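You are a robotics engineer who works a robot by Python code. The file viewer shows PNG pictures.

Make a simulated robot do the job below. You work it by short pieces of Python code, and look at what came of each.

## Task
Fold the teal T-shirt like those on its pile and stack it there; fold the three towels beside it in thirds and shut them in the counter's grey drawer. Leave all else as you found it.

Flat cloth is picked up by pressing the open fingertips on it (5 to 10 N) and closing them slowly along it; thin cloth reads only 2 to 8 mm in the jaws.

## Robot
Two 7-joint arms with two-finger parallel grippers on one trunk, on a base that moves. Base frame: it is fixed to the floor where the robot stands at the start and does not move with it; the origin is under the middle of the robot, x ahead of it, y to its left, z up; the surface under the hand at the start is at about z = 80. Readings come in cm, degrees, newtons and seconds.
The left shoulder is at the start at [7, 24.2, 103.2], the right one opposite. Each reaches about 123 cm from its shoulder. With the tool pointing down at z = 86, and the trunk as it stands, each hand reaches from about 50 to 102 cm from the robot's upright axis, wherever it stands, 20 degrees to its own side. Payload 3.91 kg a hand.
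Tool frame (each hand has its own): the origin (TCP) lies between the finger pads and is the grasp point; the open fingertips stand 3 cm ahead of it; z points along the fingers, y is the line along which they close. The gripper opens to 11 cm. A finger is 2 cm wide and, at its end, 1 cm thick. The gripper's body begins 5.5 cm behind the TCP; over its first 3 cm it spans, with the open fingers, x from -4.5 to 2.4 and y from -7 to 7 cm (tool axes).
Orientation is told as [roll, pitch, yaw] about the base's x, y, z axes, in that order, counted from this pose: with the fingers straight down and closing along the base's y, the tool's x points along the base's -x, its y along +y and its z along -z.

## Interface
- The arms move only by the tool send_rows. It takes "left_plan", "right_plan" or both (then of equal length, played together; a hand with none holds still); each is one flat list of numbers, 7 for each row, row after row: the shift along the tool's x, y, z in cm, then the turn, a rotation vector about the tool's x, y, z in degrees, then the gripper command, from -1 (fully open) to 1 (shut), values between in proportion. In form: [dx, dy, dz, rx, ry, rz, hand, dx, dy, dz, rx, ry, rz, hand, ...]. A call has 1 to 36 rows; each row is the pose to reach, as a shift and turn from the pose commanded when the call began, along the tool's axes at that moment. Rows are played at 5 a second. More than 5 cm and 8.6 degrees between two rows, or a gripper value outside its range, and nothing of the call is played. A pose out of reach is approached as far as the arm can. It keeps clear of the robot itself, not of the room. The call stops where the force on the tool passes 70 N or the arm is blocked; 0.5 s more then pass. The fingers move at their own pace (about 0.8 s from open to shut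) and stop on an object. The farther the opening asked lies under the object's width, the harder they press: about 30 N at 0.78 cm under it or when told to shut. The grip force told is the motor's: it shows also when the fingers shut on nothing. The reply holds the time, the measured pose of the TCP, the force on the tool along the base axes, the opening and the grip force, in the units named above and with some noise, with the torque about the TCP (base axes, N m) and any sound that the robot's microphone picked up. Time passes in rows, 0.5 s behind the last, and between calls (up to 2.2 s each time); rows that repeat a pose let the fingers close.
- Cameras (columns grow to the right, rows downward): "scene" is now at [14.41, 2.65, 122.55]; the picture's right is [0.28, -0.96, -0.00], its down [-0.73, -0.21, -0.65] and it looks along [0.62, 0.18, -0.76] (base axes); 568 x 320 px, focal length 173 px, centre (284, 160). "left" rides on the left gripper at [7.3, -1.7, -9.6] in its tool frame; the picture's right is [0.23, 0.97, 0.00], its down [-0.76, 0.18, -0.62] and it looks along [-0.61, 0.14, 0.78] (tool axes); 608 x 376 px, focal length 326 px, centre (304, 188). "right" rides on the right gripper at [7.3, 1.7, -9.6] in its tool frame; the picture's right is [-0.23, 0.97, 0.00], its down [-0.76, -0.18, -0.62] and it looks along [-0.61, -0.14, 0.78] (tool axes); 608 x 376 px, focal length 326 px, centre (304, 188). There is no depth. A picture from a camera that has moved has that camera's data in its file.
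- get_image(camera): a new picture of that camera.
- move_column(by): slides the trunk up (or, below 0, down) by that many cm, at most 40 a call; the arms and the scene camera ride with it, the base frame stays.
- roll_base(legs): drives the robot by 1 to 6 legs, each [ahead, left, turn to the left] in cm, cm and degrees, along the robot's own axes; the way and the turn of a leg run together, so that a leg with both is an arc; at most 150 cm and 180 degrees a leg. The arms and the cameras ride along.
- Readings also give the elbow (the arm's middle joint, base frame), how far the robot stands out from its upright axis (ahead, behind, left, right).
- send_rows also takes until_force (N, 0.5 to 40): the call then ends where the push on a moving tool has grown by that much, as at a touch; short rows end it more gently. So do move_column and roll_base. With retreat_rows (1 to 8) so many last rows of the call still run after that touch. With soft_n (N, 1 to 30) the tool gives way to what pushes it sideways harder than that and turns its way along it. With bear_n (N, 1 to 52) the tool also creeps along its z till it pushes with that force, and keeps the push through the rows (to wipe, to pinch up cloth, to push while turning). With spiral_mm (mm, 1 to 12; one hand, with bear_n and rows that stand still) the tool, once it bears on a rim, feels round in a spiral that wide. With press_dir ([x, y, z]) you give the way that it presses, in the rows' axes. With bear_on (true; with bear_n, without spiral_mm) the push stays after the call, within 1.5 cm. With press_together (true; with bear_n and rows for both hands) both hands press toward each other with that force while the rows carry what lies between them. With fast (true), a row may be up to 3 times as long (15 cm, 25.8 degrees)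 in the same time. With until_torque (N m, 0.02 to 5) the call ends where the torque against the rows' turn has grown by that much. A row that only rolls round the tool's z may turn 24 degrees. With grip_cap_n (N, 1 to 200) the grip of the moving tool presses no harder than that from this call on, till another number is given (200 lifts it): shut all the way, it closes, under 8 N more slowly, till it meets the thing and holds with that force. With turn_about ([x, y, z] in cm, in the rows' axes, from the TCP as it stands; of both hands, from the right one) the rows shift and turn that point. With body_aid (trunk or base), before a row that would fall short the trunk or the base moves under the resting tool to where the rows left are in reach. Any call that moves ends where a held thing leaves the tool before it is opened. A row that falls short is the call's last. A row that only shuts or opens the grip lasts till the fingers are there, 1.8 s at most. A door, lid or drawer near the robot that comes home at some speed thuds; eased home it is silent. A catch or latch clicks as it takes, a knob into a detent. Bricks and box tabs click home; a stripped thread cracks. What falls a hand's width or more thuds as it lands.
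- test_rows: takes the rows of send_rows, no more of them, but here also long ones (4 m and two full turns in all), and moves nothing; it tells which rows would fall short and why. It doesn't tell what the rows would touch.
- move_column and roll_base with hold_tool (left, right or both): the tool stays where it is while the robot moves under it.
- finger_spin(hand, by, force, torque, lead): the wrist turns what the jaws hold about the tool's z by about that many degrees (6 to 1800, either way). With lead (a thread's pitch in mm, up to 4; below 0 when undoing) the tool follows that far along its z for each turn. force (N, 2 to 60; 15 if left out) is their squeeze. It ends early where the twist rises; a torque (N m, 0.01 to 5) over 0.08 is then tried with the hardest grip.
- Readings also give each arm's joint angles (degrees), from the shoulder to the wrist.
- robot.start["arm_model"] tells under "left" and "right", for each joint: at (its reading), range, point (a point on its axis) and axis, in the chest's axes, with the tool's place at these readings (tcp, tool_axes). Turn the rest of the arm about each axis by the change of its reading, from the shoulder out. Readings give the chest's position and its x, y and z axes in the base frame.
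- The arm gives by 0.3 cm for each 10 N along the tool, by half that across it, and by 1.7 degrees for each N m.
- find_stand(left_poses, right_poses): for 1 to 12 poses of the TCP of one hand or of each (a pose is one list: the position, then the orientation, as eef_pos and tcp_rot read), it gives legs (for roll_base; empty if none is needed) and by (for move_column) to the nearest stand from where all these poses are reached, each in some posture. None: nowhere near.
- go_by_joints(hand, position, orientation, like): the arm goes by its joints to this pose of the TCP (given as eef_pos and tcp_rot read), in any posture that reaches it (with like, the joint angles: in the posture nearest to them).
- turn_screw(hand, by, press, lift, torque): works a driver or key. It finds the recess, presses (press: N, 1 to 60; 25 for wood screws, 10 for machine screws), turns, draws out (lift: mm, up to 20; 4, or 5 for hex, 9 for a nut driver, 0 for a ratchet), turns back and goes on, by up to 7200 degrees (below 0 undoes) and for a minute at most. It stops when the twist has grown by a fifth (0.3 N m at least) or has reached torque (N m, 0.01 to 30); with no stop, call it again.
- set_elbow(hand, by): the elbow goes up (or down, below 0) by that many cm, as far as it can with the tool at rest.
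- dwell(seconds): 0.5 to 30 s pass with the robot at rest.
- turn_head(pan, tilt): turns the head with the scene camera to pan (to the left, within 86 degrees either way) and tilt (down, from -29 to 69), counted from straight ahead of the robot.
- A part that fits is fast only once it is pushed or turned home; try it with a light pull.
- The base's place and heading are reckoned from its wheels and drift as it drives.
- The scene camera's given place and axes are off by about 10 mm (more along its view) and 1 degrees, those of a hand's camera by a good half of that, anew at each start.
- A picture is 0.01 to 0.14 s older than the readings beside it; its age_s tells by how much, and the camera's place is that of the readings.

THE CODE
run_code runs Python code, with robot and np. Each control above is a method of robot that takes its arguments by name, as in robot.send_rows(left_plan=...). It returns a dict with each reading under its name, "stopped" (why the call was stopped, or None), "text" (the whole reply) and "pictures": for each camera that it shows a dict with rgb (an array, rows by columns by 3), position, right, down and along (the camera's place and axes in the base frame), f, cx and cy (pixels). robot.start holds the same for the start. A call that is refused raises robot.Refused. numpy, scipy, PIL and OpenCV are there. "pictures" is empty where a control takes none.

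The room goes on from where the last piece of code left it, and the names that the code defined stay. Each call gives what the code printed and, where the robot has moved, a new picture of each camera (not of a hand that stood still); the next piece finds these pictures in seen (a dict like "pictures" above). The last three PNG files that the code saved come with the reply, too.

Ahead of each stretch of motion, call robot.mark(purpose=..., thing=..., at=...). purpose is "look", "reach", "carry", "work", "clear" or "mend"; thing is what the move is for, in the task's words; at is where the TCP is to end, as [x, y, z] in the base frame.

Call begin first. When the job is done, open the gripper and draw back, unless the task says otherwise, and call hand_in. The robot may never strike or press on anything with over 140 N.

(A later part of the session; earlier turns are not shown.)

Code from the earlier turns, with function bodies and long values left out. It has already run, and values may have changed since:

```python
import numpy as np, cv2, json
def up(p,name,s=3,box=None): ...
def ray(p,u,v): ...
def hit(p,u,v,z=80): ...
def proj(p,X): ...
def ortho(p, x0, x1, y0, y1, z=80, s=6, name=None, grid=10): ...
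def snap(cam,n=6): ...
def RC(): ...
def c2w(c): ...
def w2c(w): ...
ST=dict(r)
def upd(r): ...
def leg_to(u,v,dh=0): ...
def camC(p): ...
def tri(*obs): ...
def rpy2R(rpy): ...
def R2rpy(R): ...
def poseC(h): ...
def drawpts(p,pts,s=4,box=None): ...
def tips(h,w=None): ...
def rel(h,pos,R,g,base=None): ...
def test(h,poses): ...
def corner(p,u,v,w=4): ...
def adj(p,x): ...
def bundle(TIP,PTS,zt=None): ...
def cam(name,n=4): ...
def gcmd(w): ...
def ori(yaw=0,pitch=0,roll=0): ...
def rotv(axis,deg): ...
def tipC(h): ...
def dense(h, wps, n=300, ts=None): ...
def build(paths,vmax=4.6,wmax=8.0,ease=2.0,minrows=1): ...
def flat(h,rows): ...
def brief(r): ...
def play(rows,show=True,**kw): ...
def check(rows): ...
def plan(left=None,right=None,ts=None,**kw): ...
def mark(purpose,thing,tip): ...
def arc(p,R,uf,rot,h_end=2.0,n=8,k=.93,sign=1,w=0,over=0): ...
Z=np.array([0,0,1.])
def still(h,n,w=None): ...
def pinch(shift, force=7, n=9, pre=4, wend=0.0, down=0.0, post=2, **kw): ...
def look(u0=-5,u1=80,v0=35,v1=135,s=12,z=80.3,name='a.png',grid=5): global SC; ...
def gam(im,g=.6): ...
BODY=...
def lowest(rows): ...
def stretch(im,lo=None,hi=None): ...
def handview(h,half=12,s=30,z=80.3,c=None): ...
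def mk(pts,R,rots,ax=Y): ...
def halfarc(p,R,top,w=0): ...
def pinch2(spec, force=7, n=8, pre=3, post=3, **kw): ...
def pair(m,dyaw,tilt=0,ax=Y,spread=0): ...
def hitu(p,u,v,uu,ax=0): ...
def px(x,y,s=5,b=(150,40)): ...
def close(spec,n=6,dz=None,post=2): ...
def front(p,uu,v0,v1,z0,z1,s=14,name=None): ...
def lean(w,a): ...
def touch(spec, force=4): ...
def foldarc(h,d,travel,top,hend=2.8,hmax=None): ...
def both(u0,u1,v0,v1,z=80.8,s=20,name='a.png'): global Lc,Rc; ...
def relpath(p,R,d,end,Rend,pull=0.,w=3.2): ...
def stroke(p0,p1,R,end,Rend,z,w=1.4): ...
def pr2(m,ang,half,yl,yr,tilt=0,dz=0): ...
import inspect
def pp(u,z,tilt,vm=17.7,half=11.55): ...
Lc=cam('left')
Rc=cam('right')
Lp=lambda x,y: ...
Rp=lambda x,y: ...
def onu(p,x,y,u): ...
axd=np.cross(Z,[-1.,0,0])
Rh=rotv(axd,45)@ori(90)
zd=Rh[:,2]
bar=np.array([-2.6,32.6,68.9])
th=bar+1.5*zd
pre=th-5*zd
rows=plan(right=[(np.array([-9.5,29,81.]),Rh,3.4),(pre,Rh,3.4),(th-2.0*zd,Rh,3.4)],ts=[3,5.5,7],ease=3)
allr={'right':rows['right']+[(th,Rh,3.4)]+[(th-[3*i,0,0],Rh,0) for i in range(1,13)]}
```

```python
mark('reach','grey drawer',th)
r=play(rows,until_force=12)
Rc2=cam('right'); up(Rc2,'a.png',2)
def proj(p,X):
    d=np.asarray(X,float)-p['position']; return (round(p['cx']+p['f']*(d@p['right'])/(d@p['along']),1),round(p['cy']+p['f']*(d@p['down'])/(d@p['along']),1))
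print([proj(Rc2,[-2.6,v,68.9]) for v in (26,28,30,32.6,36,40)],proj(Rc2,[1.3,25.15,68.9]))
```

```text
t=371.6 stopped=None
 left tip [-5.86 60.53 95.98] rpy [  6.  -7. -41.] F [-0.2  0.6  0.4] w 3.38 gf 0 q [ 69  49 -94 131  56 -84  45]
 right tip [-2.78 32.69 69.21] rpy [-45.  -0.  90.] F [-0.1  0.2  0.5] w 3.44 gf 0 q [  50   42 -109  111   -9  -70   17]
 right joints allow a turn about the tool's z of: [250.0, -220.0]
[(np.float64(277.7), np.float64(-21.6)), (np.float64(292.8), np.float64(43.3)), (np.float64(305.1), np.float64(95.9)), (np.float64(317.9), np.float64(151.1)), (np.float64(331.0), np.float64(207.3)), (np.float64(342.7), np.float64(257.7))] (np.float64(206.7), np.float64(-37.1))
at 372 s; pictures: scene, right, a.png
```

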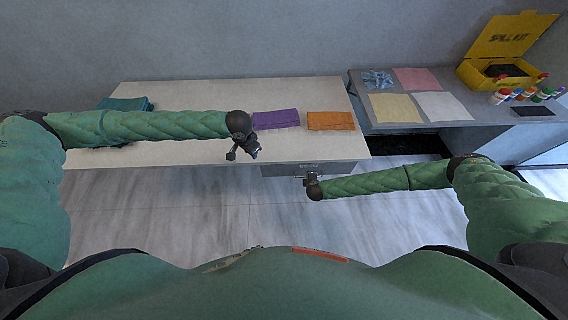

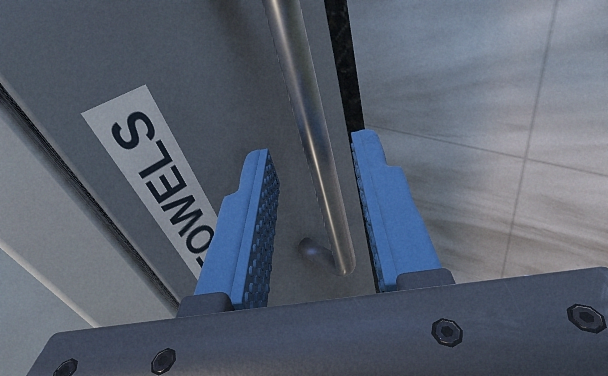

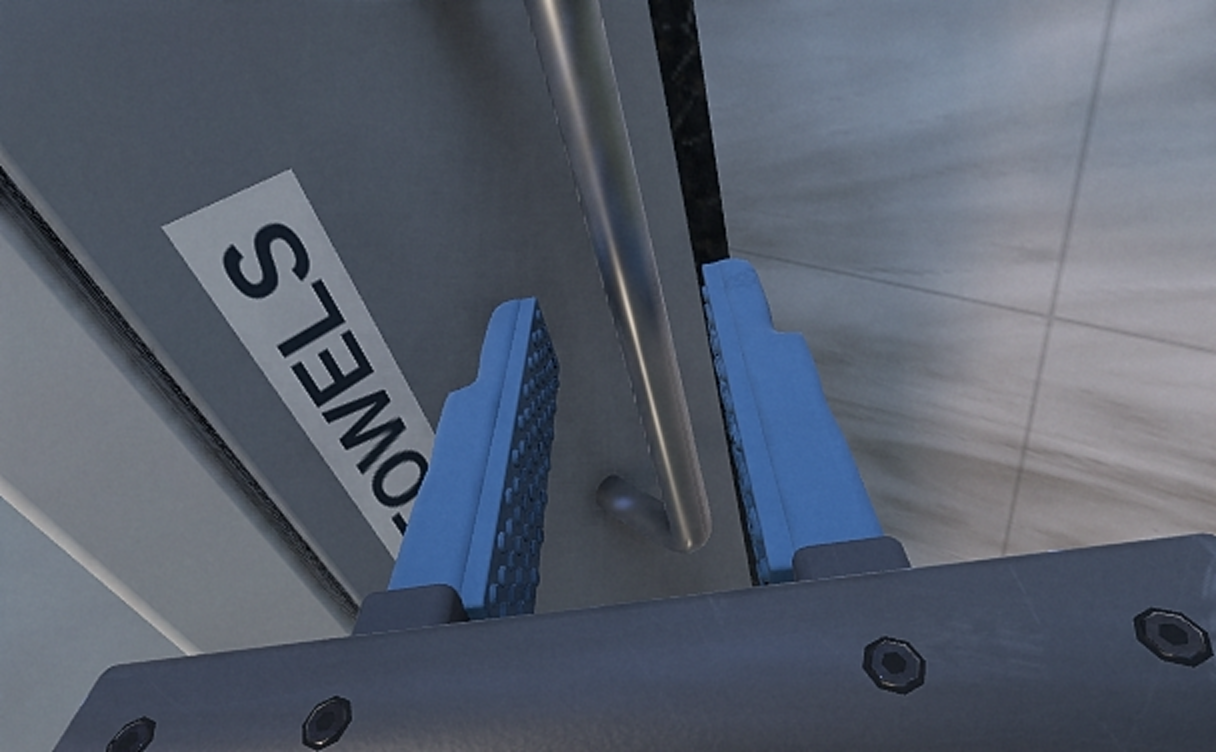

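```python
r=play({'right':[(th-1.0*zd,Rh,3.2),(th,Rh,2.6),(th,Rh,1.2),(th,Rh,0),(th,Rh,0)]})
assert .7<ST['right_gripper_width']<1.6
p0,_=tipC('right')
s=np.cumsum([.3,.6,1,1.4]+[1.9]*13+[1.2,.6,.2]); print(s[-1])
mark('work','grey drawer',p0-[s[-1],0,0])
r=play({'right':[(p0-[x,0,0],Rh,0) for x in s]},soft_n=8,until_force=35)
print(r['text'][:600])
SC=cam('scene',6); up(SC,'a.png',6,(235,105,395,225))
```

```text
t=373.1 stopped=None
 left tip [-5.84 60.54 95.99] rpy [  6.  -7. -41.] F [0.1 0.5 0.3] w 3.38 gf 0 q [ 69  49 -94 131  56 -84  45]
 right tip [-1.63 32.55 67.74] rpy [-45.   0.  90.] F [-2.5  0.1  0.6] w 1.18 gf 31 q [  49   41 -109  109   -9  -68   17]
 right joints allow a turn about the tool's z of: [250.0, -220.0]
29.999999999999993
t=385.7 stopped=None
 left tip [-5.86 60.46 96.  ] rpy [  6.  -7. -41.] F [0.1 0.7 0.3] w 3.38 gf 0 q [ 69  49 -94 131  56 -84  44]
 right tip [-31.4   31.87  67.78] rpy [-45.   0.  91.] F [ 3.3 -6.9  0.7] w 1.18 gf 30 q [  28   46 -114  123  -34  -85   20]
 right joints allow a turn about the tool's z of: [240.0, -210.0]
clock: 385.7
left_eef_pos: [61.51, 49.72, 98.9]
left_tcp_rot: [6.4, -7.5, -56.3]
left_ft_force: [0.3, 0.6, 0.3]
left_torque: [-0.08, 0.07, -0.03]
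left_gripper_width: 3.38
left_grasp_force: 0.0
left_joint angles: [69.0, 48.7, -93.8, 130.8, 56.4, -83.5, 44.4]
left_elbow: [62.3, 100.3, 124.2]
right_eef_pos: [27.82, 29.19, 69.84]
right_tcp_rot: [-45.4, 0.2, 76.2]
right_ft_force: [1.4, -7.5, 0.7]
right_torque: [-0.33, 0.08, -0.08]
right_gripper_width: 1.18
right_grasp_force: 29.5
right_joint angles: [27.9, 46.2, -113.6, 123.2, -34.2, -85.4, 20.5]
right_elbow: [11.4, -13.6, 102.3]
right joints allow
at 386 s; pictures: scene, right, a.png
```

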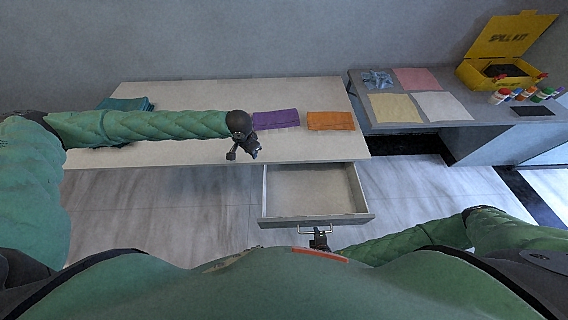

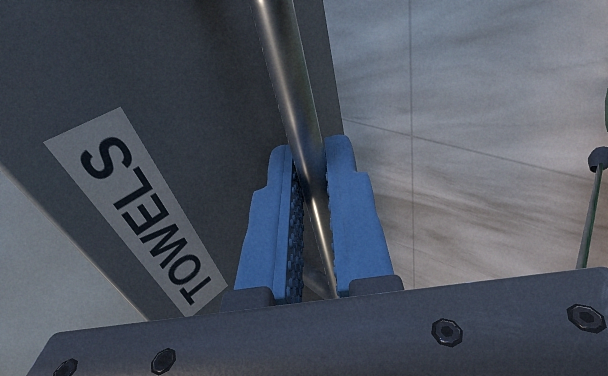

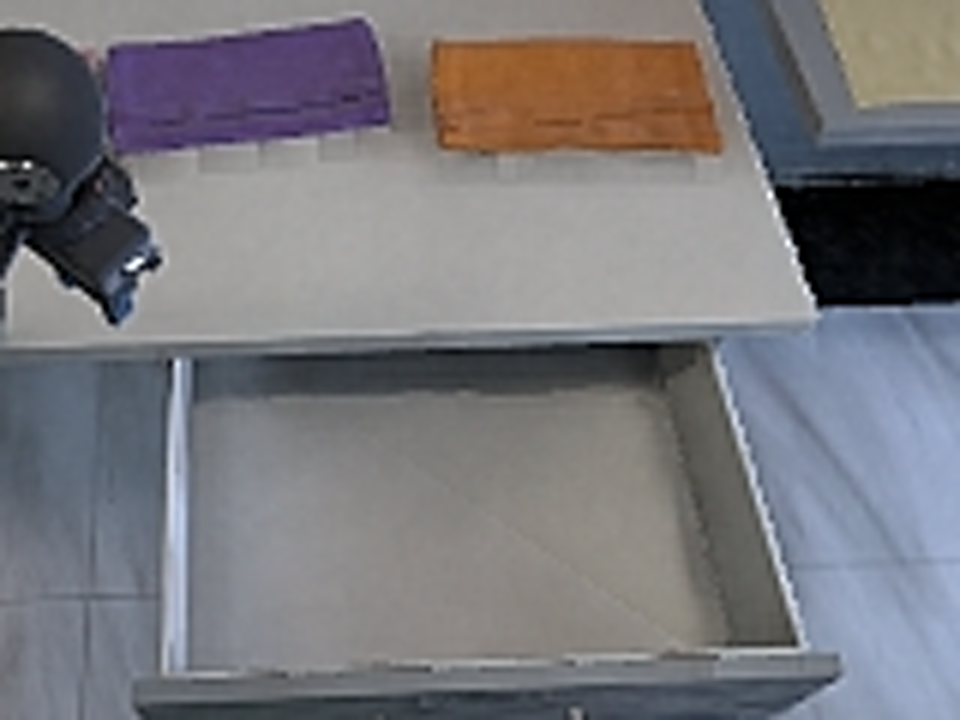

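```python
look(-38,45,-5,100,11,81.2,name='b.png')
Lc=cam('left'); up(Lc,'a.png',2)
```

```text
Traceback (most recent call last):
  File "code120", line 2, in <module>
    look(-38,45,-5,100,11,81.2,name='b.png')
    ~~~~^^^^^^^^^^^^^^^^^^^^^^^^^^^^^^^^^^^^
  File "code12", line 9, in look
    SC=cam('scene',6); return ortho(SC,u0,u1,v0,v1,z,s,name,grid)
                              ~~~~~^^^^^^^^^^^^^^^^^^^^^^^^^^^^^^
  File "code2", line 15, in ortho
    uv,w=proj(p,np.stack([X,Y,np.full_like(X,z)],-1))
         ~~~~^^^^^^^^^^^^^^^^^^^^^^^^^^^^^^^^^^^^^^^^
  File "code118", line 6, in proj
    d=np.asarray(X,float)-p['position']; return (round(p['cx']+p['f']*(d@p['right'])/(d@p['along']),1),round(p['cy']+p['f']*(d@p['down'])/(d@p['along']),1))
                                                 ~~~~~^^^^^^^^^^^^^^^^^^^^^^^^^^^^^^^^^^^^^^^^^^^^^^^^
TypeError: type numpy.ndarray doesn't define __round__ method
at 386 s; pictures: none, as the robot has not moved
```

```python
def proj(p,X):
    d=np.asarray(X,float)-p['position']; w=d@p['along']
    return np.stack([p['cx']+p['f']*(d@p['right'])/w,p['cy']+p['f']*(d@p['down'])/w],-1),w
look(-38,45,-5,100,11,81.2,name='b.png')
Lc=cam('left'); up(Lc,'a.png',2)
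```

```text
at 386 s; pictures: b.png, a.png
```

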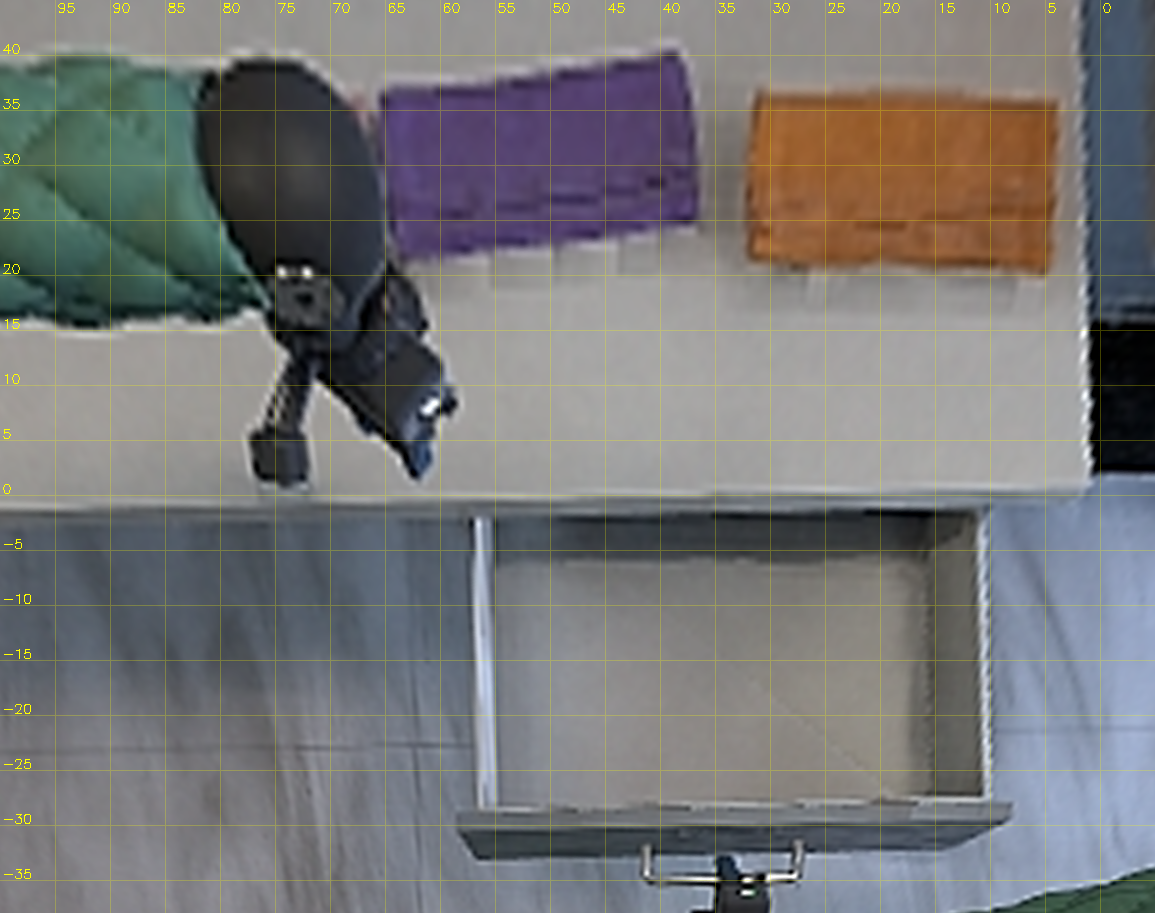

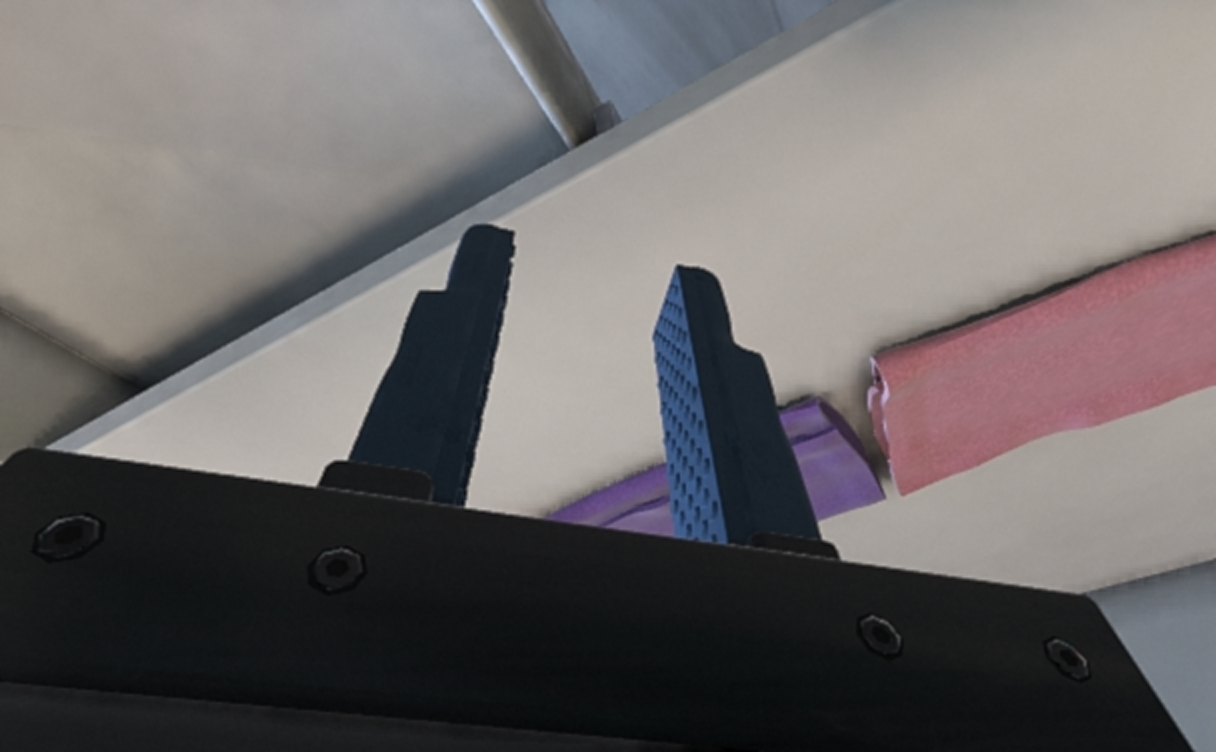

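```python
X=np.array([1.,0,0])
def endR(h,yaw,tilt): return rotv(Z,yaw)@rotv(X,-tilt if h=='left' else tilt)@ori(0)
p0,R0=tipC('right'); q0,Q0=tipC('left')
Rr=[(p0-.3*zd,R0,3.2),(p0-4.5*zd,R0,3.4),(np.array([-33.5,29,80.]),rotv(axd,36)@ori(82),3.8),(np.array([-20,22,90.]),rotv(axd,20)@ori(55),4.6),(np.array([8,11,91.]),rotv(axd,6)@endR('right',15,6),4.6),(np.array([28.5,5.9,83.8]),endR('right',0,9),4.6)]
L=[(q0,Q0,3.4),(q0,Q0,3.4),(q0+[1,-1,0],Q0,3.5),(np.array([3,53,95.]),endR('left',-30,3),4.2),(np.array([17,40,91.]),endR('left',-10,7),4.6),(np.array([28.6,29.9,83.8]),endR('left',0,9),4.6)]
rows=plan(left=L,right=Rr,ts=[1,2.6,5,9,15,20],ease=3,vmax=4.6)
print(len(rows['left'])); ok=check(rows)
print([tuple(a[0].round(0).tolist())+(round(float(a[2]),1),) for a in rows['right']])
```

```text
43
43 rows: every row is in reach
[(-32.0, 34.0, 68.0, 0.1), (-32.0, 34.0, 68.0, 0.2), (-32.0, 34.0, 68.0, 0.5), (-32.0, 33.0, 68.0, 0.7), (-32.0, 33.0, 68.0, 1.0), (-32.0, 33.0, 68.0, 1.2), (-32.0, 33.0, 68.0, 1.5), (-32.0, 32.0, 68.0, 1.7), (-32.0, 32.0, 68.0, 2.0), (-32.0, 32.0, 68.0, 2.2), (-32.0, 32.0, 68.0, 2.5), (-32.0, 32.0, 68.0, 2.7), (-32.0, 32.0, 68.0, 3.0), (-32.0, 32.0, 68.0, 3.2), (-35.0, 32.0, 71.0, 3.4), (-35.0, 32.0, 72.0, 3.4), (-35.0, 32.0, 72.0, 3.5), (-34.0, 32.0, 73.0, 3.5), (-34.0, 31.0, 74.0, 3.5), (-34.0, 31.0, 75.0, 3.6), (-34.0, 31.0, 76.0, 3.6), (-34.0, 30.0, 77.0, 3.7), (-34.0, 30.0, 78.0, 3.7), (-34.0, 30.0, 78.0, 3.7), (-34.0, 29.0, 79.0, 3.8), (-34.0, 29.0, 80.0, 3.8), (-32.0, 28.0, 83.0, 4.0), (-29.0, 26.0, 86.0, 4.2), (-25.0, 24.0, 88.0, 4.4), (-21.0, 23.0, 90.0, 4.5), (-17.0, 21.0, 90.0, 4.6), (-13.0, 19.0, 90.0, 4.6), (-8.0, 17.0, 91.0, 4.6), (-4.0, 15.0, 91.0, 4.6), (0.0, 14.0, 91.0, 4.6), (4.0, 12.0, 91.0, 4.6), (9.0, 11.0, 91.0, 4.6), (13.0, 10.0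, 90.0, 4.6), (17.0, 8.0, 89.0, 4.6), (21.0, 7.0, 88.0, 4.6), (25.0, 7.0, 86.0, 4.6), (27.0, 6.0, 85.0, 4.6), (28.0, 6.0, 84.0, 4.6)]
at 386 s; pictures: scene
```

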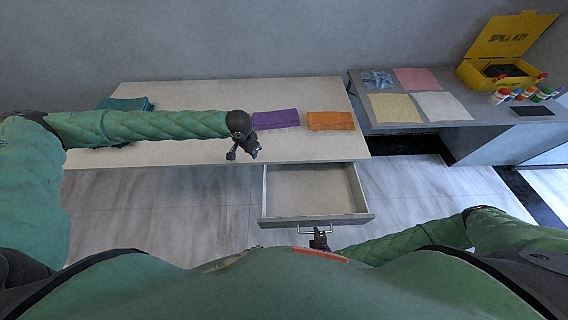

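```python
print(tipC('right'),p0)
```

```text
(array([-32.1073894 ,  33.94346561,  68.35194911]), array([[ 0.69858711,  0.53780257,  0.4719581 ],
       [ 0.04400625, -0.69064126,  0.7218574 ],
       [ 0.7141705 , -0.48351116, -0.50613976]])) [-31.40203846  31.86514642  67.7756826 ]
at 386 s; pictures: none, as the robot has not moved
```

```python
import types,builtins
names=set()
for k,f in list(globals().items()):
    if isinstance(f,types.FunctionType) and f.__code__.co_filename.startswith('code'):
        def nm(c):
            s_=set(c.co_names)
            for cc in c.co_consts:
                if isinstance(cc,types.CodeType): s_|=nm(cc)
            return s_
        g=[n for n in nm(f.__code__) if n in globals() and not callable(globals()[n]) and not isinstance(globals()[n],types.ModuleType)]
        if g: print(k,g)
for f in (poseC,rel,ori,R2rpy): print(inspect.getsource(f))
```

```text
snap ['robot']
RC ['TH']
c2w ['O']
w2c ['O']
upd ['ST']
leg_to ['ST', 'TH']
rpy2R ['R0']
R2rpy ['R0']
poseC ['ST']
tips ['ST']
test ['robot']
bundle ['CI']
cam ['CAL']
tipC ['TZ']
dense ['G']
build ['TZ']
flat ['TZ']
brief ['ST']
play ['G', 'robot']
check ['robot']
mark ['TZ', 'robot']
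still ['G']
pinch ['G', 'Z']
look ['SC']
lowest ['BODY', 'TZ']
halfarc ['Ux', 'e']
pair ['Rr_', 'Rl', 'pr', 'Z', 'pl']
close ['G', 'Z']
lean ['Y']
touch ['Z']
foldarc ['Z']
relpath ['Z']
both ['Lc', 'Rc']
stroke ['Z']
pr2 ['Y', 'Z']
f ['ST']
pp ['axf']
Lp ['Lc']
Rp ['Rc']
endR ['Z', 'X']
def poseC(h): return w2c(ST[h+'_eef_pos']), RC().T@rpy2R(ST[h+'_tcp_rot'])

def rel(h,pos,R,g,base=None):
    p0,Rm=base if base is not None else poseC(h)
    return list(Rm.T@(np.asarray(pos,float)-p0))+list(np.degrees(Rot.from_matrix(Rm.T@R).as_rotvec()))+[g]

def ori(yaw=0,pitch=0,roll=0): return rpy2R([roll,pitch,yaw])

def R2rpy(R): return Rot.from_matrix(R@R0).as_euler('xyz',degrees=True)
at 386 s; pictures: none, as the robot has not moved
```

```python
R0=np.diag([-1.,1,-1])
p0,Ra=tipC('right'); q0,Qa=tipC('left'); print(p0,R2rpy(Ra),q0,R2rpy(Qa))
Rr=[(p0-.2*zd,Ra,3.2),(p0-4.5*zd,Ra,3.4),(np.array([-33.5,29,80.]),rotv(axd,36)@ori(82),3.8),(np.array([-20,22,90.]),rotv(axd,20)@ori(55),4.6),(np.array([8,11,91.]),rotv(axd,6)@endR('right',15,6),4.6),(np.array([28.5,5.9,83.8]),endR('right',0,9),4.6)]
L=[(q0,Qa,3.4),(q0,Qa,3.4),(q0+[1,-1,0],Qa,3.5),(np.array([3,53,95.]),endR('left',-30,3),4.2),(np.array([17,40,91.]),endR('left',-10,7),4.6),(np.array([28.6,29.9,83.8]),endR('left',0,9),4.6)]
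rows=plan(left=L,right=Rr,ts=[1,2.6,5,9,15,20],ease=3,vmax=4.6)
rows={'right':[(p0,Ra,2.6),(p0,Ra,3.2)]+rows['right'],'left':[(q0,Qa,3.4)]*2+rows['left']}
rows['right']=[(p,R,max(w,3.2) if i>0 else w) for i,(p,R,w) in enumerate(rows['right'])]
print(len(rows['left'])); ok=check(rows)
print([tuple(a[0].round(0).tolist())+(round(float(a[2]),1),) for a in rows['right']])
```

```text
[-31.40203846  31.86514642  67.7756826 ] [-45.4   0.2  91.4] [-5.86347469 60.46241007 96.00331768] [  6.4  -7.5 -41.1]
25
25 rows: right hand would fall short: row 8, 9, 10, 11, 12, 13 (row 8: joint 4 at its end (1 is at the shoulder); short by 2.9 cm and 5.0 degrees; another posture of the arm reaches the last pose; with body_aid the robot looks for a place from which the rows are in reach)
[(-31.0, 32.0, 68.0, 2.6), (-31.0, 32.0, 68.0, 3.2), (-33.0, 32.0, 69.0, 3.3), (-34.0, 32.0, 70.0, 3.4), (-34.0, 31.0, 74.0, 3.5), (-34.0, 30.0, 78.0, 3.7), (-33.0, 28.0, 81.0, 3.9), (-31.0, 27.0, 84.0, 4.1), (-28.0, 25.0, 87.0, 4.2), (-25.0, 24.0, 89.0, 4.4), (-21.0, 22.0, 90.0, 4.6), (-17.0, 21.0, 90.0, 4.6), (-13.0, 19.0, 90.0, 4.6), (-10.0, 17.0, 91.0, 4.6), (-6.0, 16.0, 91.0, 4.6), (-2.0, 14.0, 91.0, 4.6), (2.0, 13.0, 91.0, 4.6), (6.0, 12.0, 91.0, 4.6), (10.0, 10.0, 91.0, 4.6), (14.0, 9.0, 90.0, 4.6), (18.0, 8.0, 89.0, 4.6), (22.0, 7.0, 87.0, 4.6), (25.0, 7.0, 86.0, 4.6), (27.0, 6.0, 84.0, 4.6), (28.0, 6.0, 84.0, 4.6)]
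at 386 s; pictures: scene
```

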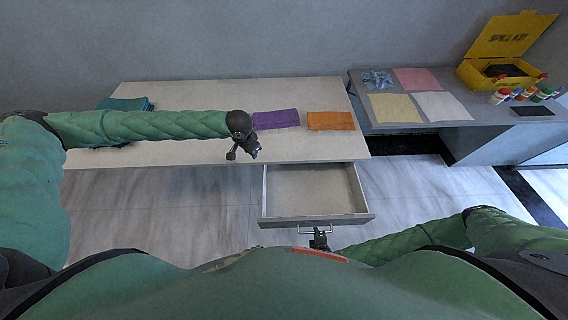

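```python
Rr=[(p0-4.2*zd,Ra,3.4),(np.array([-33.5,31,78.5]),rotv(axd,30)@ori(85),3.8),(np.array([-22,28,80.5]),rotv(axd,12)@ori(68),4.4),(np.array([-5,20,85.5]),rotv(axd,4)@endR('right',42,3),4.6),(np.array([13,11,87.5]),rotv(axd,2)@endR('right',17,6),4.6),(np.array([28.5,5.9,83.8]),endR('right',0,9),4.6)]
L=[(q0,Qa,3.4),(q0+[.5,-.3,0],Qa,3.4),(np.array([-1,56,95.5]),endR('left',-35,2),4),(np.array([9,47,93.]),endR('left',-22,5),4.4),(np.array([20,37,89.5]),endR('left',-9,7),4.6),(np.array([28.6,29.9,83.8]),endR('left',0,9),4.6)]
rows=plan(left=L,right=Rr,ts=[1.6,4,7,11,15,19],ease=3,vmax=4.6)
rows={'right':[(p0,Ra,2.6),(p0,Ra,3.2)]+rows['right'],'left':[(q0,Qa,3.4)]*2+rows['left']}
rows['right']=[(p,R,max(w,3.2) if i>0 else w) for i,(p,R,w) in enumerate(rows['right'])]
print(len(rows['left'])); ok=check(rows)
print([tuple(a[0].round(1).tolist()) for a in rows['right']])
print(BODY)
```

```text
24
24 rows: every row is in reach
[(-31.4, 31.9, 67.8), (-31.4, 31.9, 67.8), (-32.7, 31.9, 68.5), (-34.3, 31.9, 70.5), (-34.2, 31.7, 73.7), (-33.8, 31.2, 77.6), (-32.6, 30.6, 79.0), (-29.1, 29.8, 79.6), (-25.1, 28.9, 80.0), (-21.1, 27.7, 80.7), (-17.3, 26.1, 81.8), (-13.6, 24.4, 83.1), (-9.9, 22.5, 84.3), (-6.2, 20.6, 85.3), (-2.4, 18.7, 85.9), (1.5, 16.7, 86.5), (5.3, 14.6, 87.0), (9.2, 12.7, 87.4), (13.2, 10.9, 87.5), (17.3, 9.4, 87.2), (21.3, 7.9, 86.4), (24.8, 6.8, 85.3), (27.2, 6.2, 84.4), (28.5, 5.9, 83.8)]
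[[ -4.5  -6.   -5.5]
 [ -4.5  -6.   -8.5]
 [ -4.5   6.   -5.5]
 [ -4.5   6.   -8.5]
 [  2.4  -6.   -5.5]
 [  2.4  -6.   -8.5]
 [  2.4   6.   -5.5]
 [  2.4   6.   -8.5]
 [  8.8  -3.2  -8.3]
 [  8.8  -3.2 -11. ]
 [  8.8   3.2  -8.3]
 [  8.8   3.2 -11. ]]
at 386 s; pictures: scene
```

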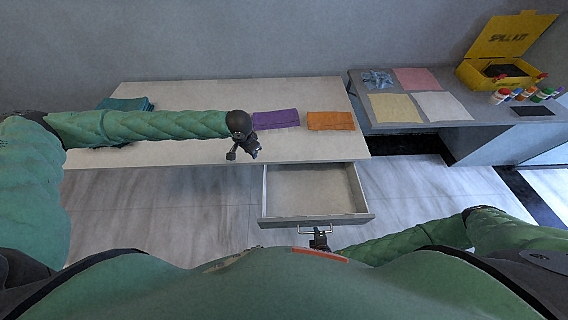

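```python
mark('reach','orange towel',[28.5,5.9,83.8])
r=play(rows)
both(16,42,-2,38,81.0,15)
```

```text
t=392.8 stopped=None
 left tip [28.63 29.94 83.87] rpy [-9. -0. -0.] F [-0.1  0.4  0.2] w 4.58 gf 0 q [ 66   3 -83  55  72 -73  51]
 right tip [28.46  6.1  83.13] rpy [10.  0.  0.] F [0.2 0.1 0.4] w 4.68 gf 0 q [ 59  43 -71  67  80 -74  19]
 left joints allow a turn about the tool's z of: [220.0, -130.0] | right joints allow a turn about the tool's z of: [150.0, -190.0]
at 393 s; pictures: scene, right, left, a.png
```

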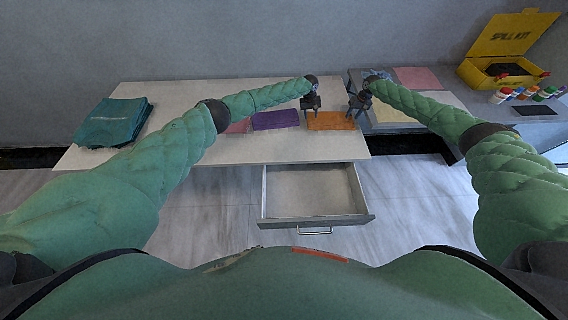

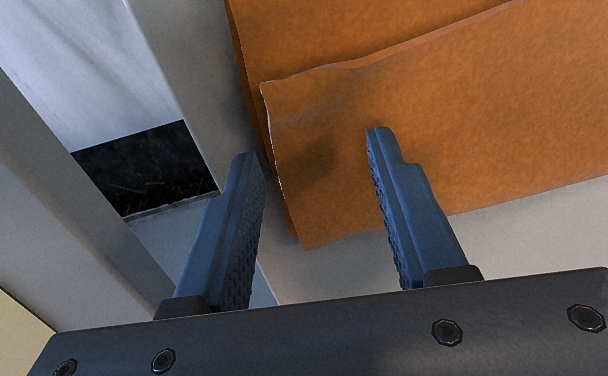

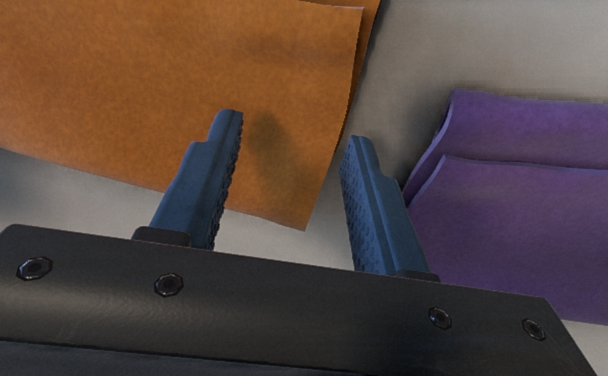

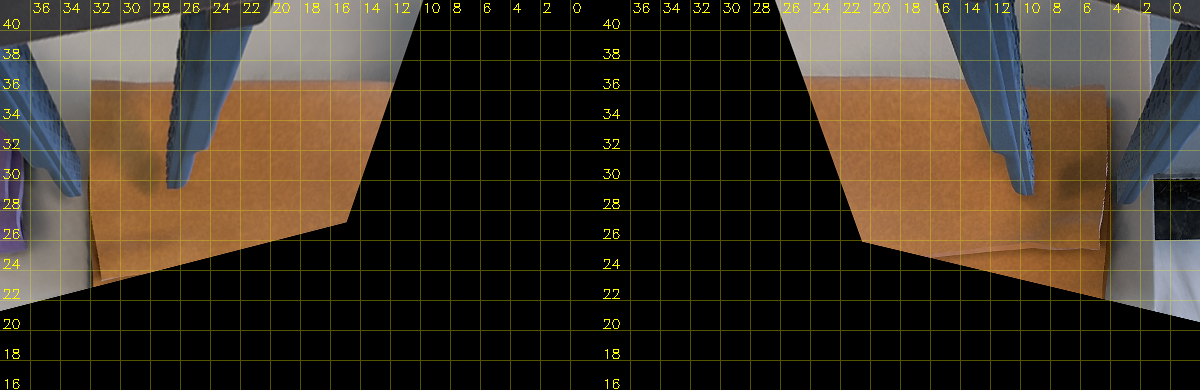

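```python
def endgrip(spec,w0=4.6,n=8,force=6,zin=81.0,t0=9,t1=16,pre=2,post=2,out=.35):
    # spec: hand -> (point [u,v] on the strip's end, yaw)
    rows={}
    for h,(pe,yaw) in spec.items():
        sg=1 if h=='left' else -1
        Rs=endR(h,yaw,t0); o=rotv(Z,yaw)@np.array([0,sg,0.])
        Pi=np.r_[pe,zin]-o*(w0*np.cos(np.radians(t0))-out)
        def pose(w):
            ww=max(w,1.5); R=endR(h,yaw,t0+(t1-t0)*(w0-ww)/(w0-1.5))
            return (Pi+sg*R[:,1]*ww/2,R,w)
        pa,_=tipC(h); P1=pose(w0)
        rs=[(P1[0]+[0,0,(pa[2]-P1[0][2])*.45],Rs,w0)]+[P1]*pre+[pose(w0*(1-i/n)) for i in range(1,n+1)]
        rows[h]=rs+[rs[-1]]*post
    return rows
rows=endgrip({'left':([28.7,32.0],0),'right':([28.7,4.15],0)})
print([tuple(a[0].round(2).tolist()) for a in rows['left']]); assert check(rows)
mark('reach','orange towel',rows['right'][-1][0])
r=play(rows,bear_n=6)
SC=cam('scene',6); up(SC,'a.png',12,(295,90,375,140))
```

```text
[(28.7, 30.08, 82.09), (28.7, 30.08, 80.64), (28.7, 30.08, 80.64), (28.7, 29.79, 80.64), (28.7, 29.5, 80.65), (28.7, 29.21, 80.68), (28.7, 28.92, 80.72), (28.7, 28.64, 80.77), (28.7, 28.53, 80.79), (28.7, 28.53, 80.79), (28.7, 28.53, 80.79), (28.7, 28.53, 80.79), (28.7, 28.53, 80.79)]
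13 rows: every row is in reach
t=395.7 stopped=None
 left tip [28.73 28.52 80.77] rpy [-16.   0.   0.] F [0.5 1.1 6.1] w 1.10 gf 30 q [ 62   2 -79  51  74 -67  46]
 right tip [28.77  7.59 80.93] rpy [16. -0. -0.] F [ 0.7 -1.1  6.2] w 1.06 gf 28 q [ 56  42 -68  63  84 -72  15]
 left joints allow a turn about the tool's z of: [210.0, -130.0] | right joints allow a turn about the tool's z of: [160.0, -180.0]
at 396 s; pictures: scene, right, left, a.png
```

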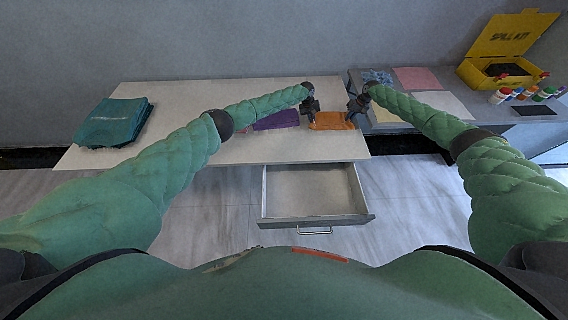

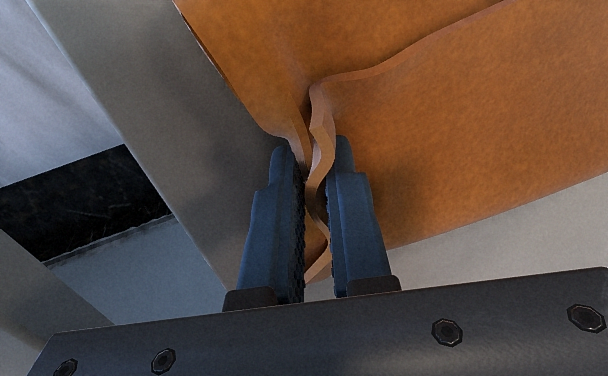

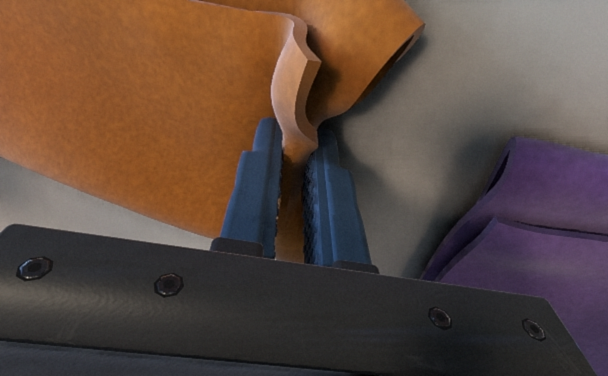

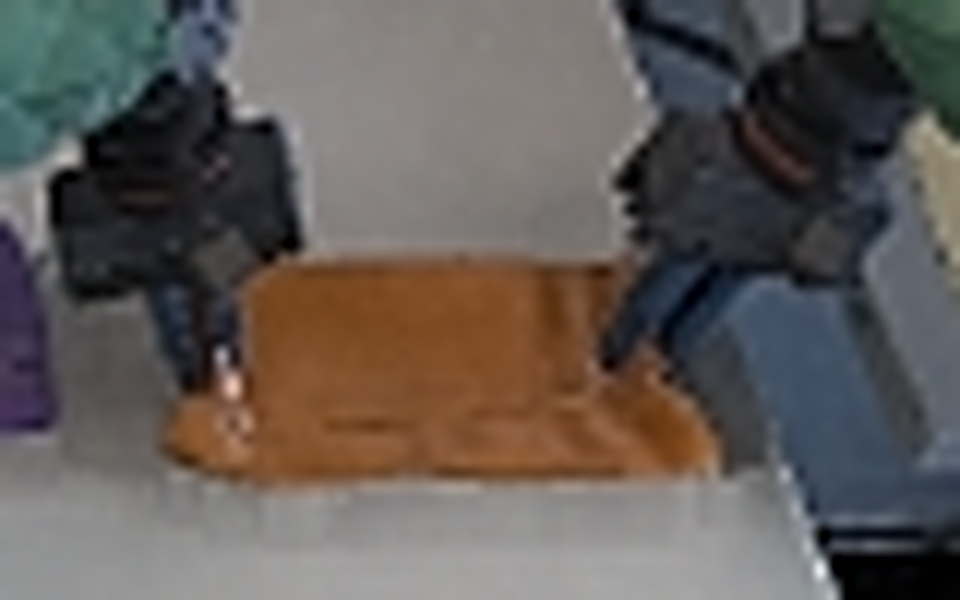

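```python
pl,Rl=tipC('left'); pr,Rr_=tipC('right'); m0=(pl+pr)/2
W=[pair(m0+[0,0,2.5],0,spread=.3),pair(m0+[-3,1.5,7],0,spread=.6),pair(m0+[-10,5,9],0,spread=.7)]
rows=plan(left=[w[0] for w in W],right=[w[1] for w in W],vmax=2.6,ease=3)
assert check(rows)
mark('carry','orange towel',rows['right'][-1][0])
r=play(rows)
SC=cam('scene',6); up(SC,'a.png',12,(285,85,365,150))
```

```text
10 rows: every row is in reach
t=398.1 stopped=None
 left tip [18.62 33.72 89.77] rpy [-16.   0.   0.] F [ 0.3 -2.5 -0.6] w 1.04 gf 30 q [ 63  17 -79  82  71 -74  63]
 right tip [18.7  12.37 89.64] rpy [16. -0. -0.] F [ 0.3  2.9 -0.2] w 0.98 gf 26 q [ 54  52 -67  90  82 -74  31]
 left joints allow a turn about the tool's z of: [230.0, -140.0] | right joints allow a turn about the tool's z of: [140.0, -200.0]
at 398 s; pictures: scene, right, left, a.png
```

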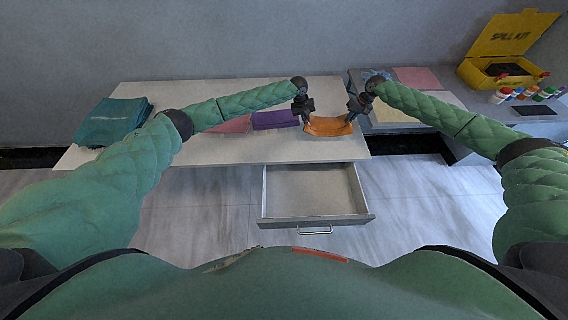

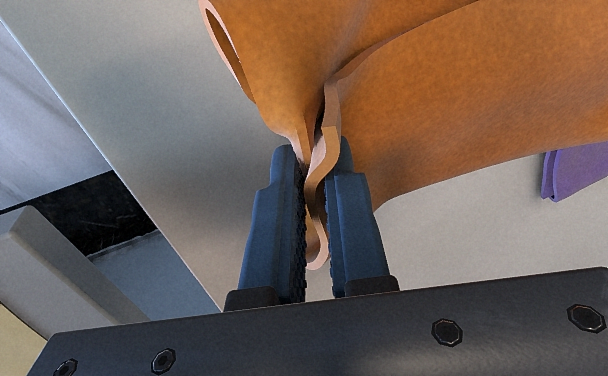

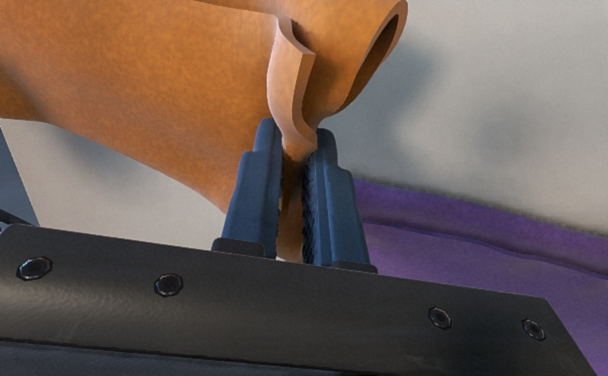

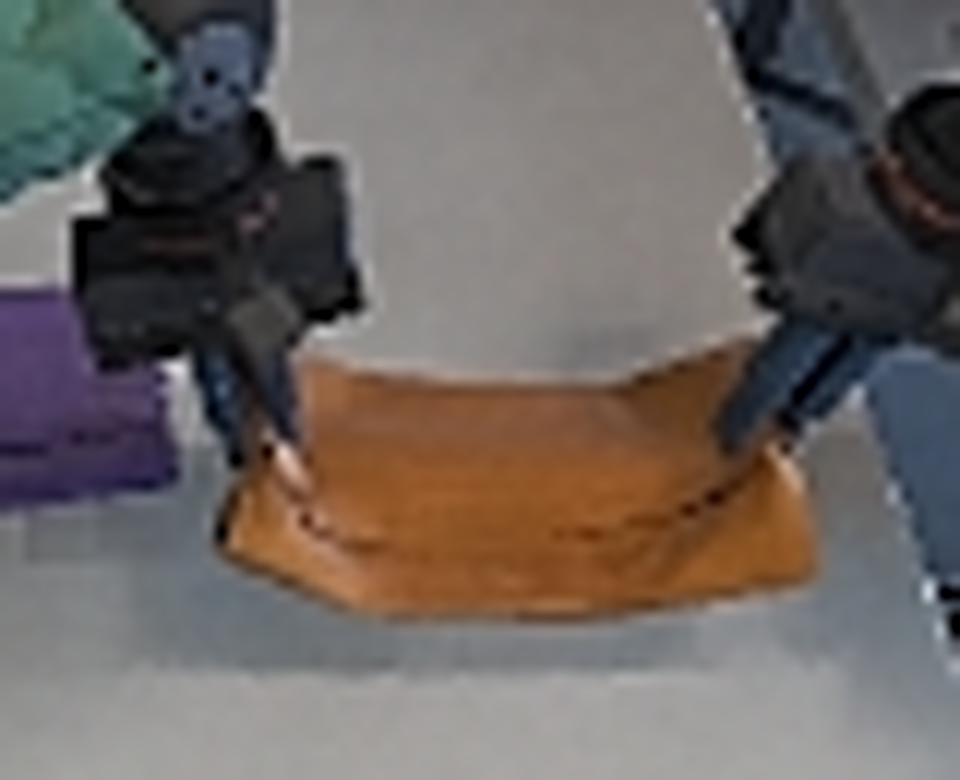

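```python
W=[pair([4,28,88.5],.5,spread=.7),pair([-8,31.7,85.7],1.2,spread=.7),pair([-12,32.4,79],1.5,spread=.7),pair([-12.5,32.4,69],1.5,spread=.6)]
rows=plan(left=[w[0] for w in W],right=[w[1] for w in W],vmax=3.4,ease=3)
assert check(rows); print(len(rows['left']))
mark('carry','orange towel',rows['right'][-1][0])
r=play(rows)
SC=cam('scene',6); up(SC,'a.png',8,(255,145,385,240))
```

```text
17 rows: every row is in reach
17
t=402.2 stopped=None
 left tip [-12.86  43.24  69.13] rpy [-16.   0.   2.] F [ 0.4 -5.  -0.4] w 1.04 gf 30 q [ 42  32 -92 109  44 -62  83]
 right tip [-12.29  21.5   68.97] rpy [16.  0.  1.] F [0.1 5.2 0.2] w 1.00 gf 26 q [ 32  59 -78 112  57 -54  53]
 left joints allow a turn about the tool's z of: [300.0, -150.0] | right joints allow a turn about the tool's z of: [180.0, -260.0]
at 402 s; pictures: scene, right, left, a.png
```

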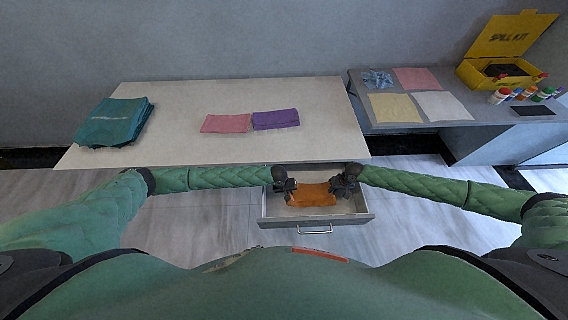

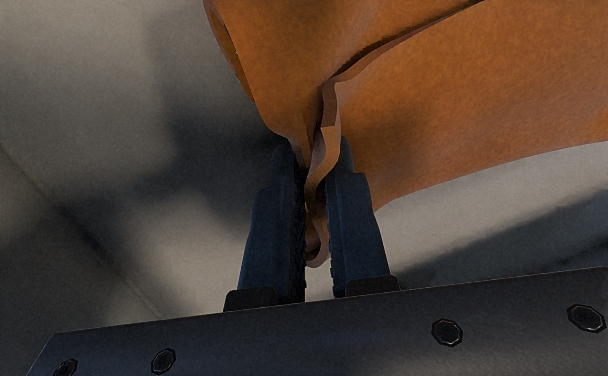

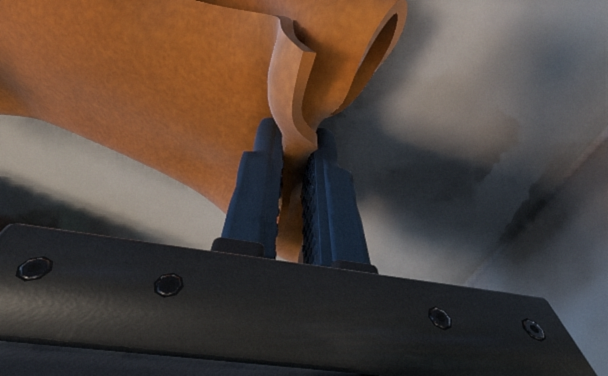

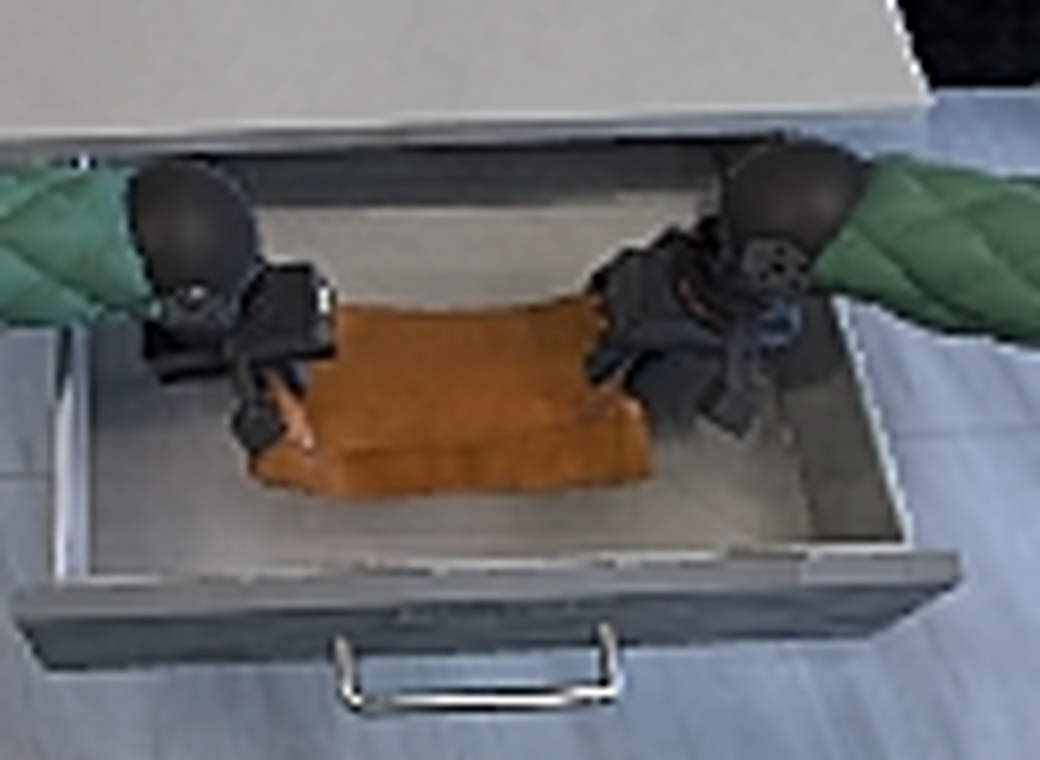

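```python
W=[pair([-12.5,32.4,z],1.5,spread=sp) for z,sp in [(68,.35),(67,.15),(66.2,.05),(65.6,0),(65.1,0),(64.7,0),(64.3,0),(63.9,0),(63.5,0)]]
mark('carry','orange towel',W[-3][1][0])
r=play({'left':[w[0] for w in W],'right':[w[1] for w in W]},until_force=4)
SC=cam('scene',6); up(SC,'a.png',8,(255,145,385,240))
```

```text
t=404.7 stopped=stopped in row 6 (right hand): the force on the tool changed by as much as was asked; the commanded pose now lies on the row's line, as far along as the tool got
 left tip [-12.81  43.06  65.53] rpy [-16.   0.   2.] F [ 0.  -0.1  1.3] w 1.04 gf 30 q [ 41  31 -92 104  44 -60  82]
 right tip [-12.12  21.78  65.6 ] rpy [16. -0.  1.] F [0.6 0.3 3.4] w 0.98 gf 26 q [ 31  57 -78 108  56 -52  52]
 left joints allow a turn about the tool's z of: [300.0, -150.0] | right joints allow a turn about the tool's z of: [180.0, -260.0] | stopped in row 6 (right hand): the force on the tool changed by as much as was asked; the commanded pose now lies on the row's line, as far along as the tool got
at 405 s; pictures: scene, right, left, a.png
```

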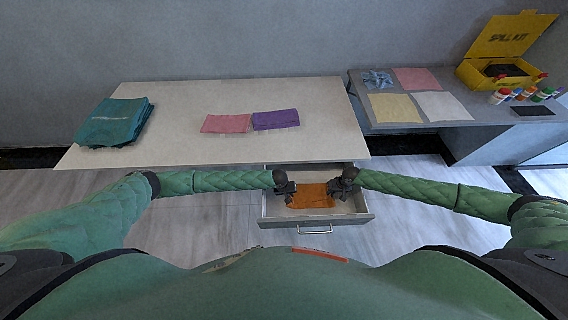

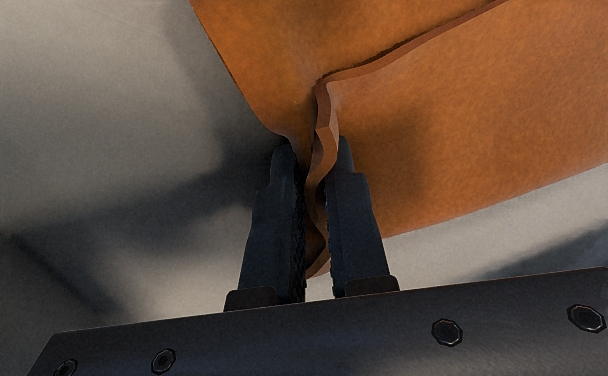

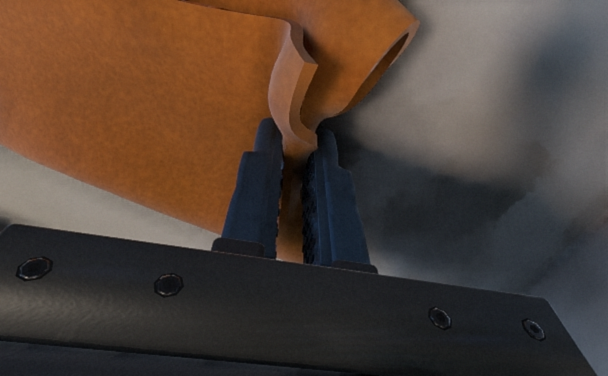

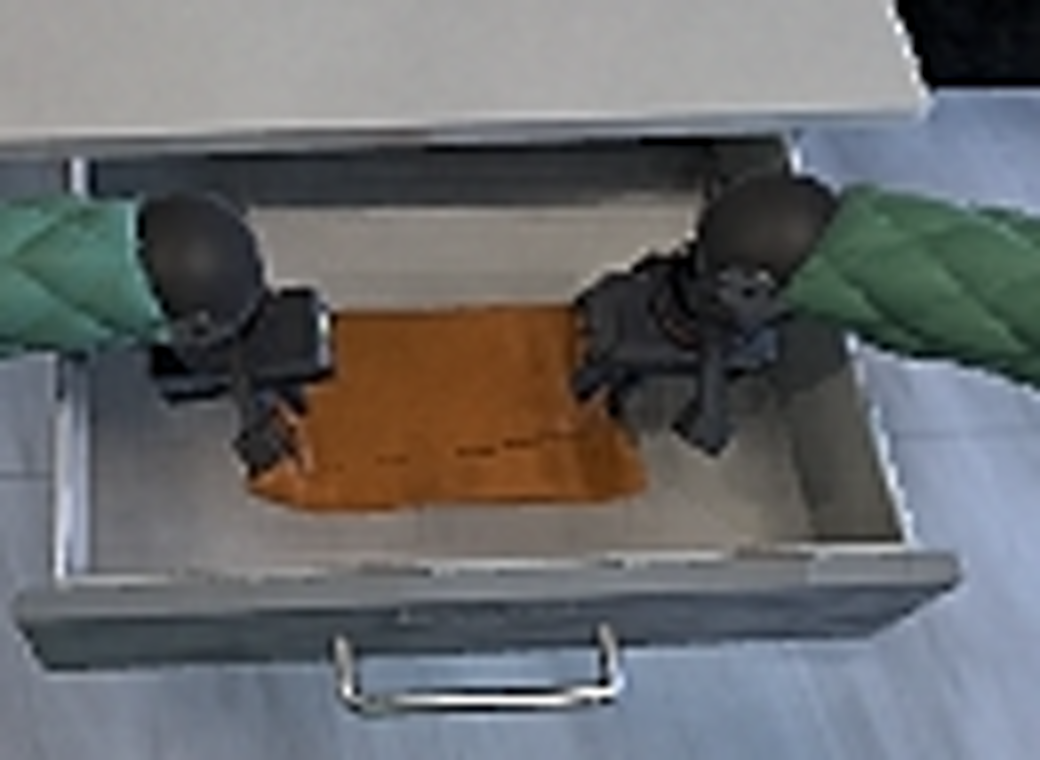

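```python
look(12,48,28,102,16,81.2,name='b.png',grid=2)
```

```text
at 405 s; pictures: b.png
```

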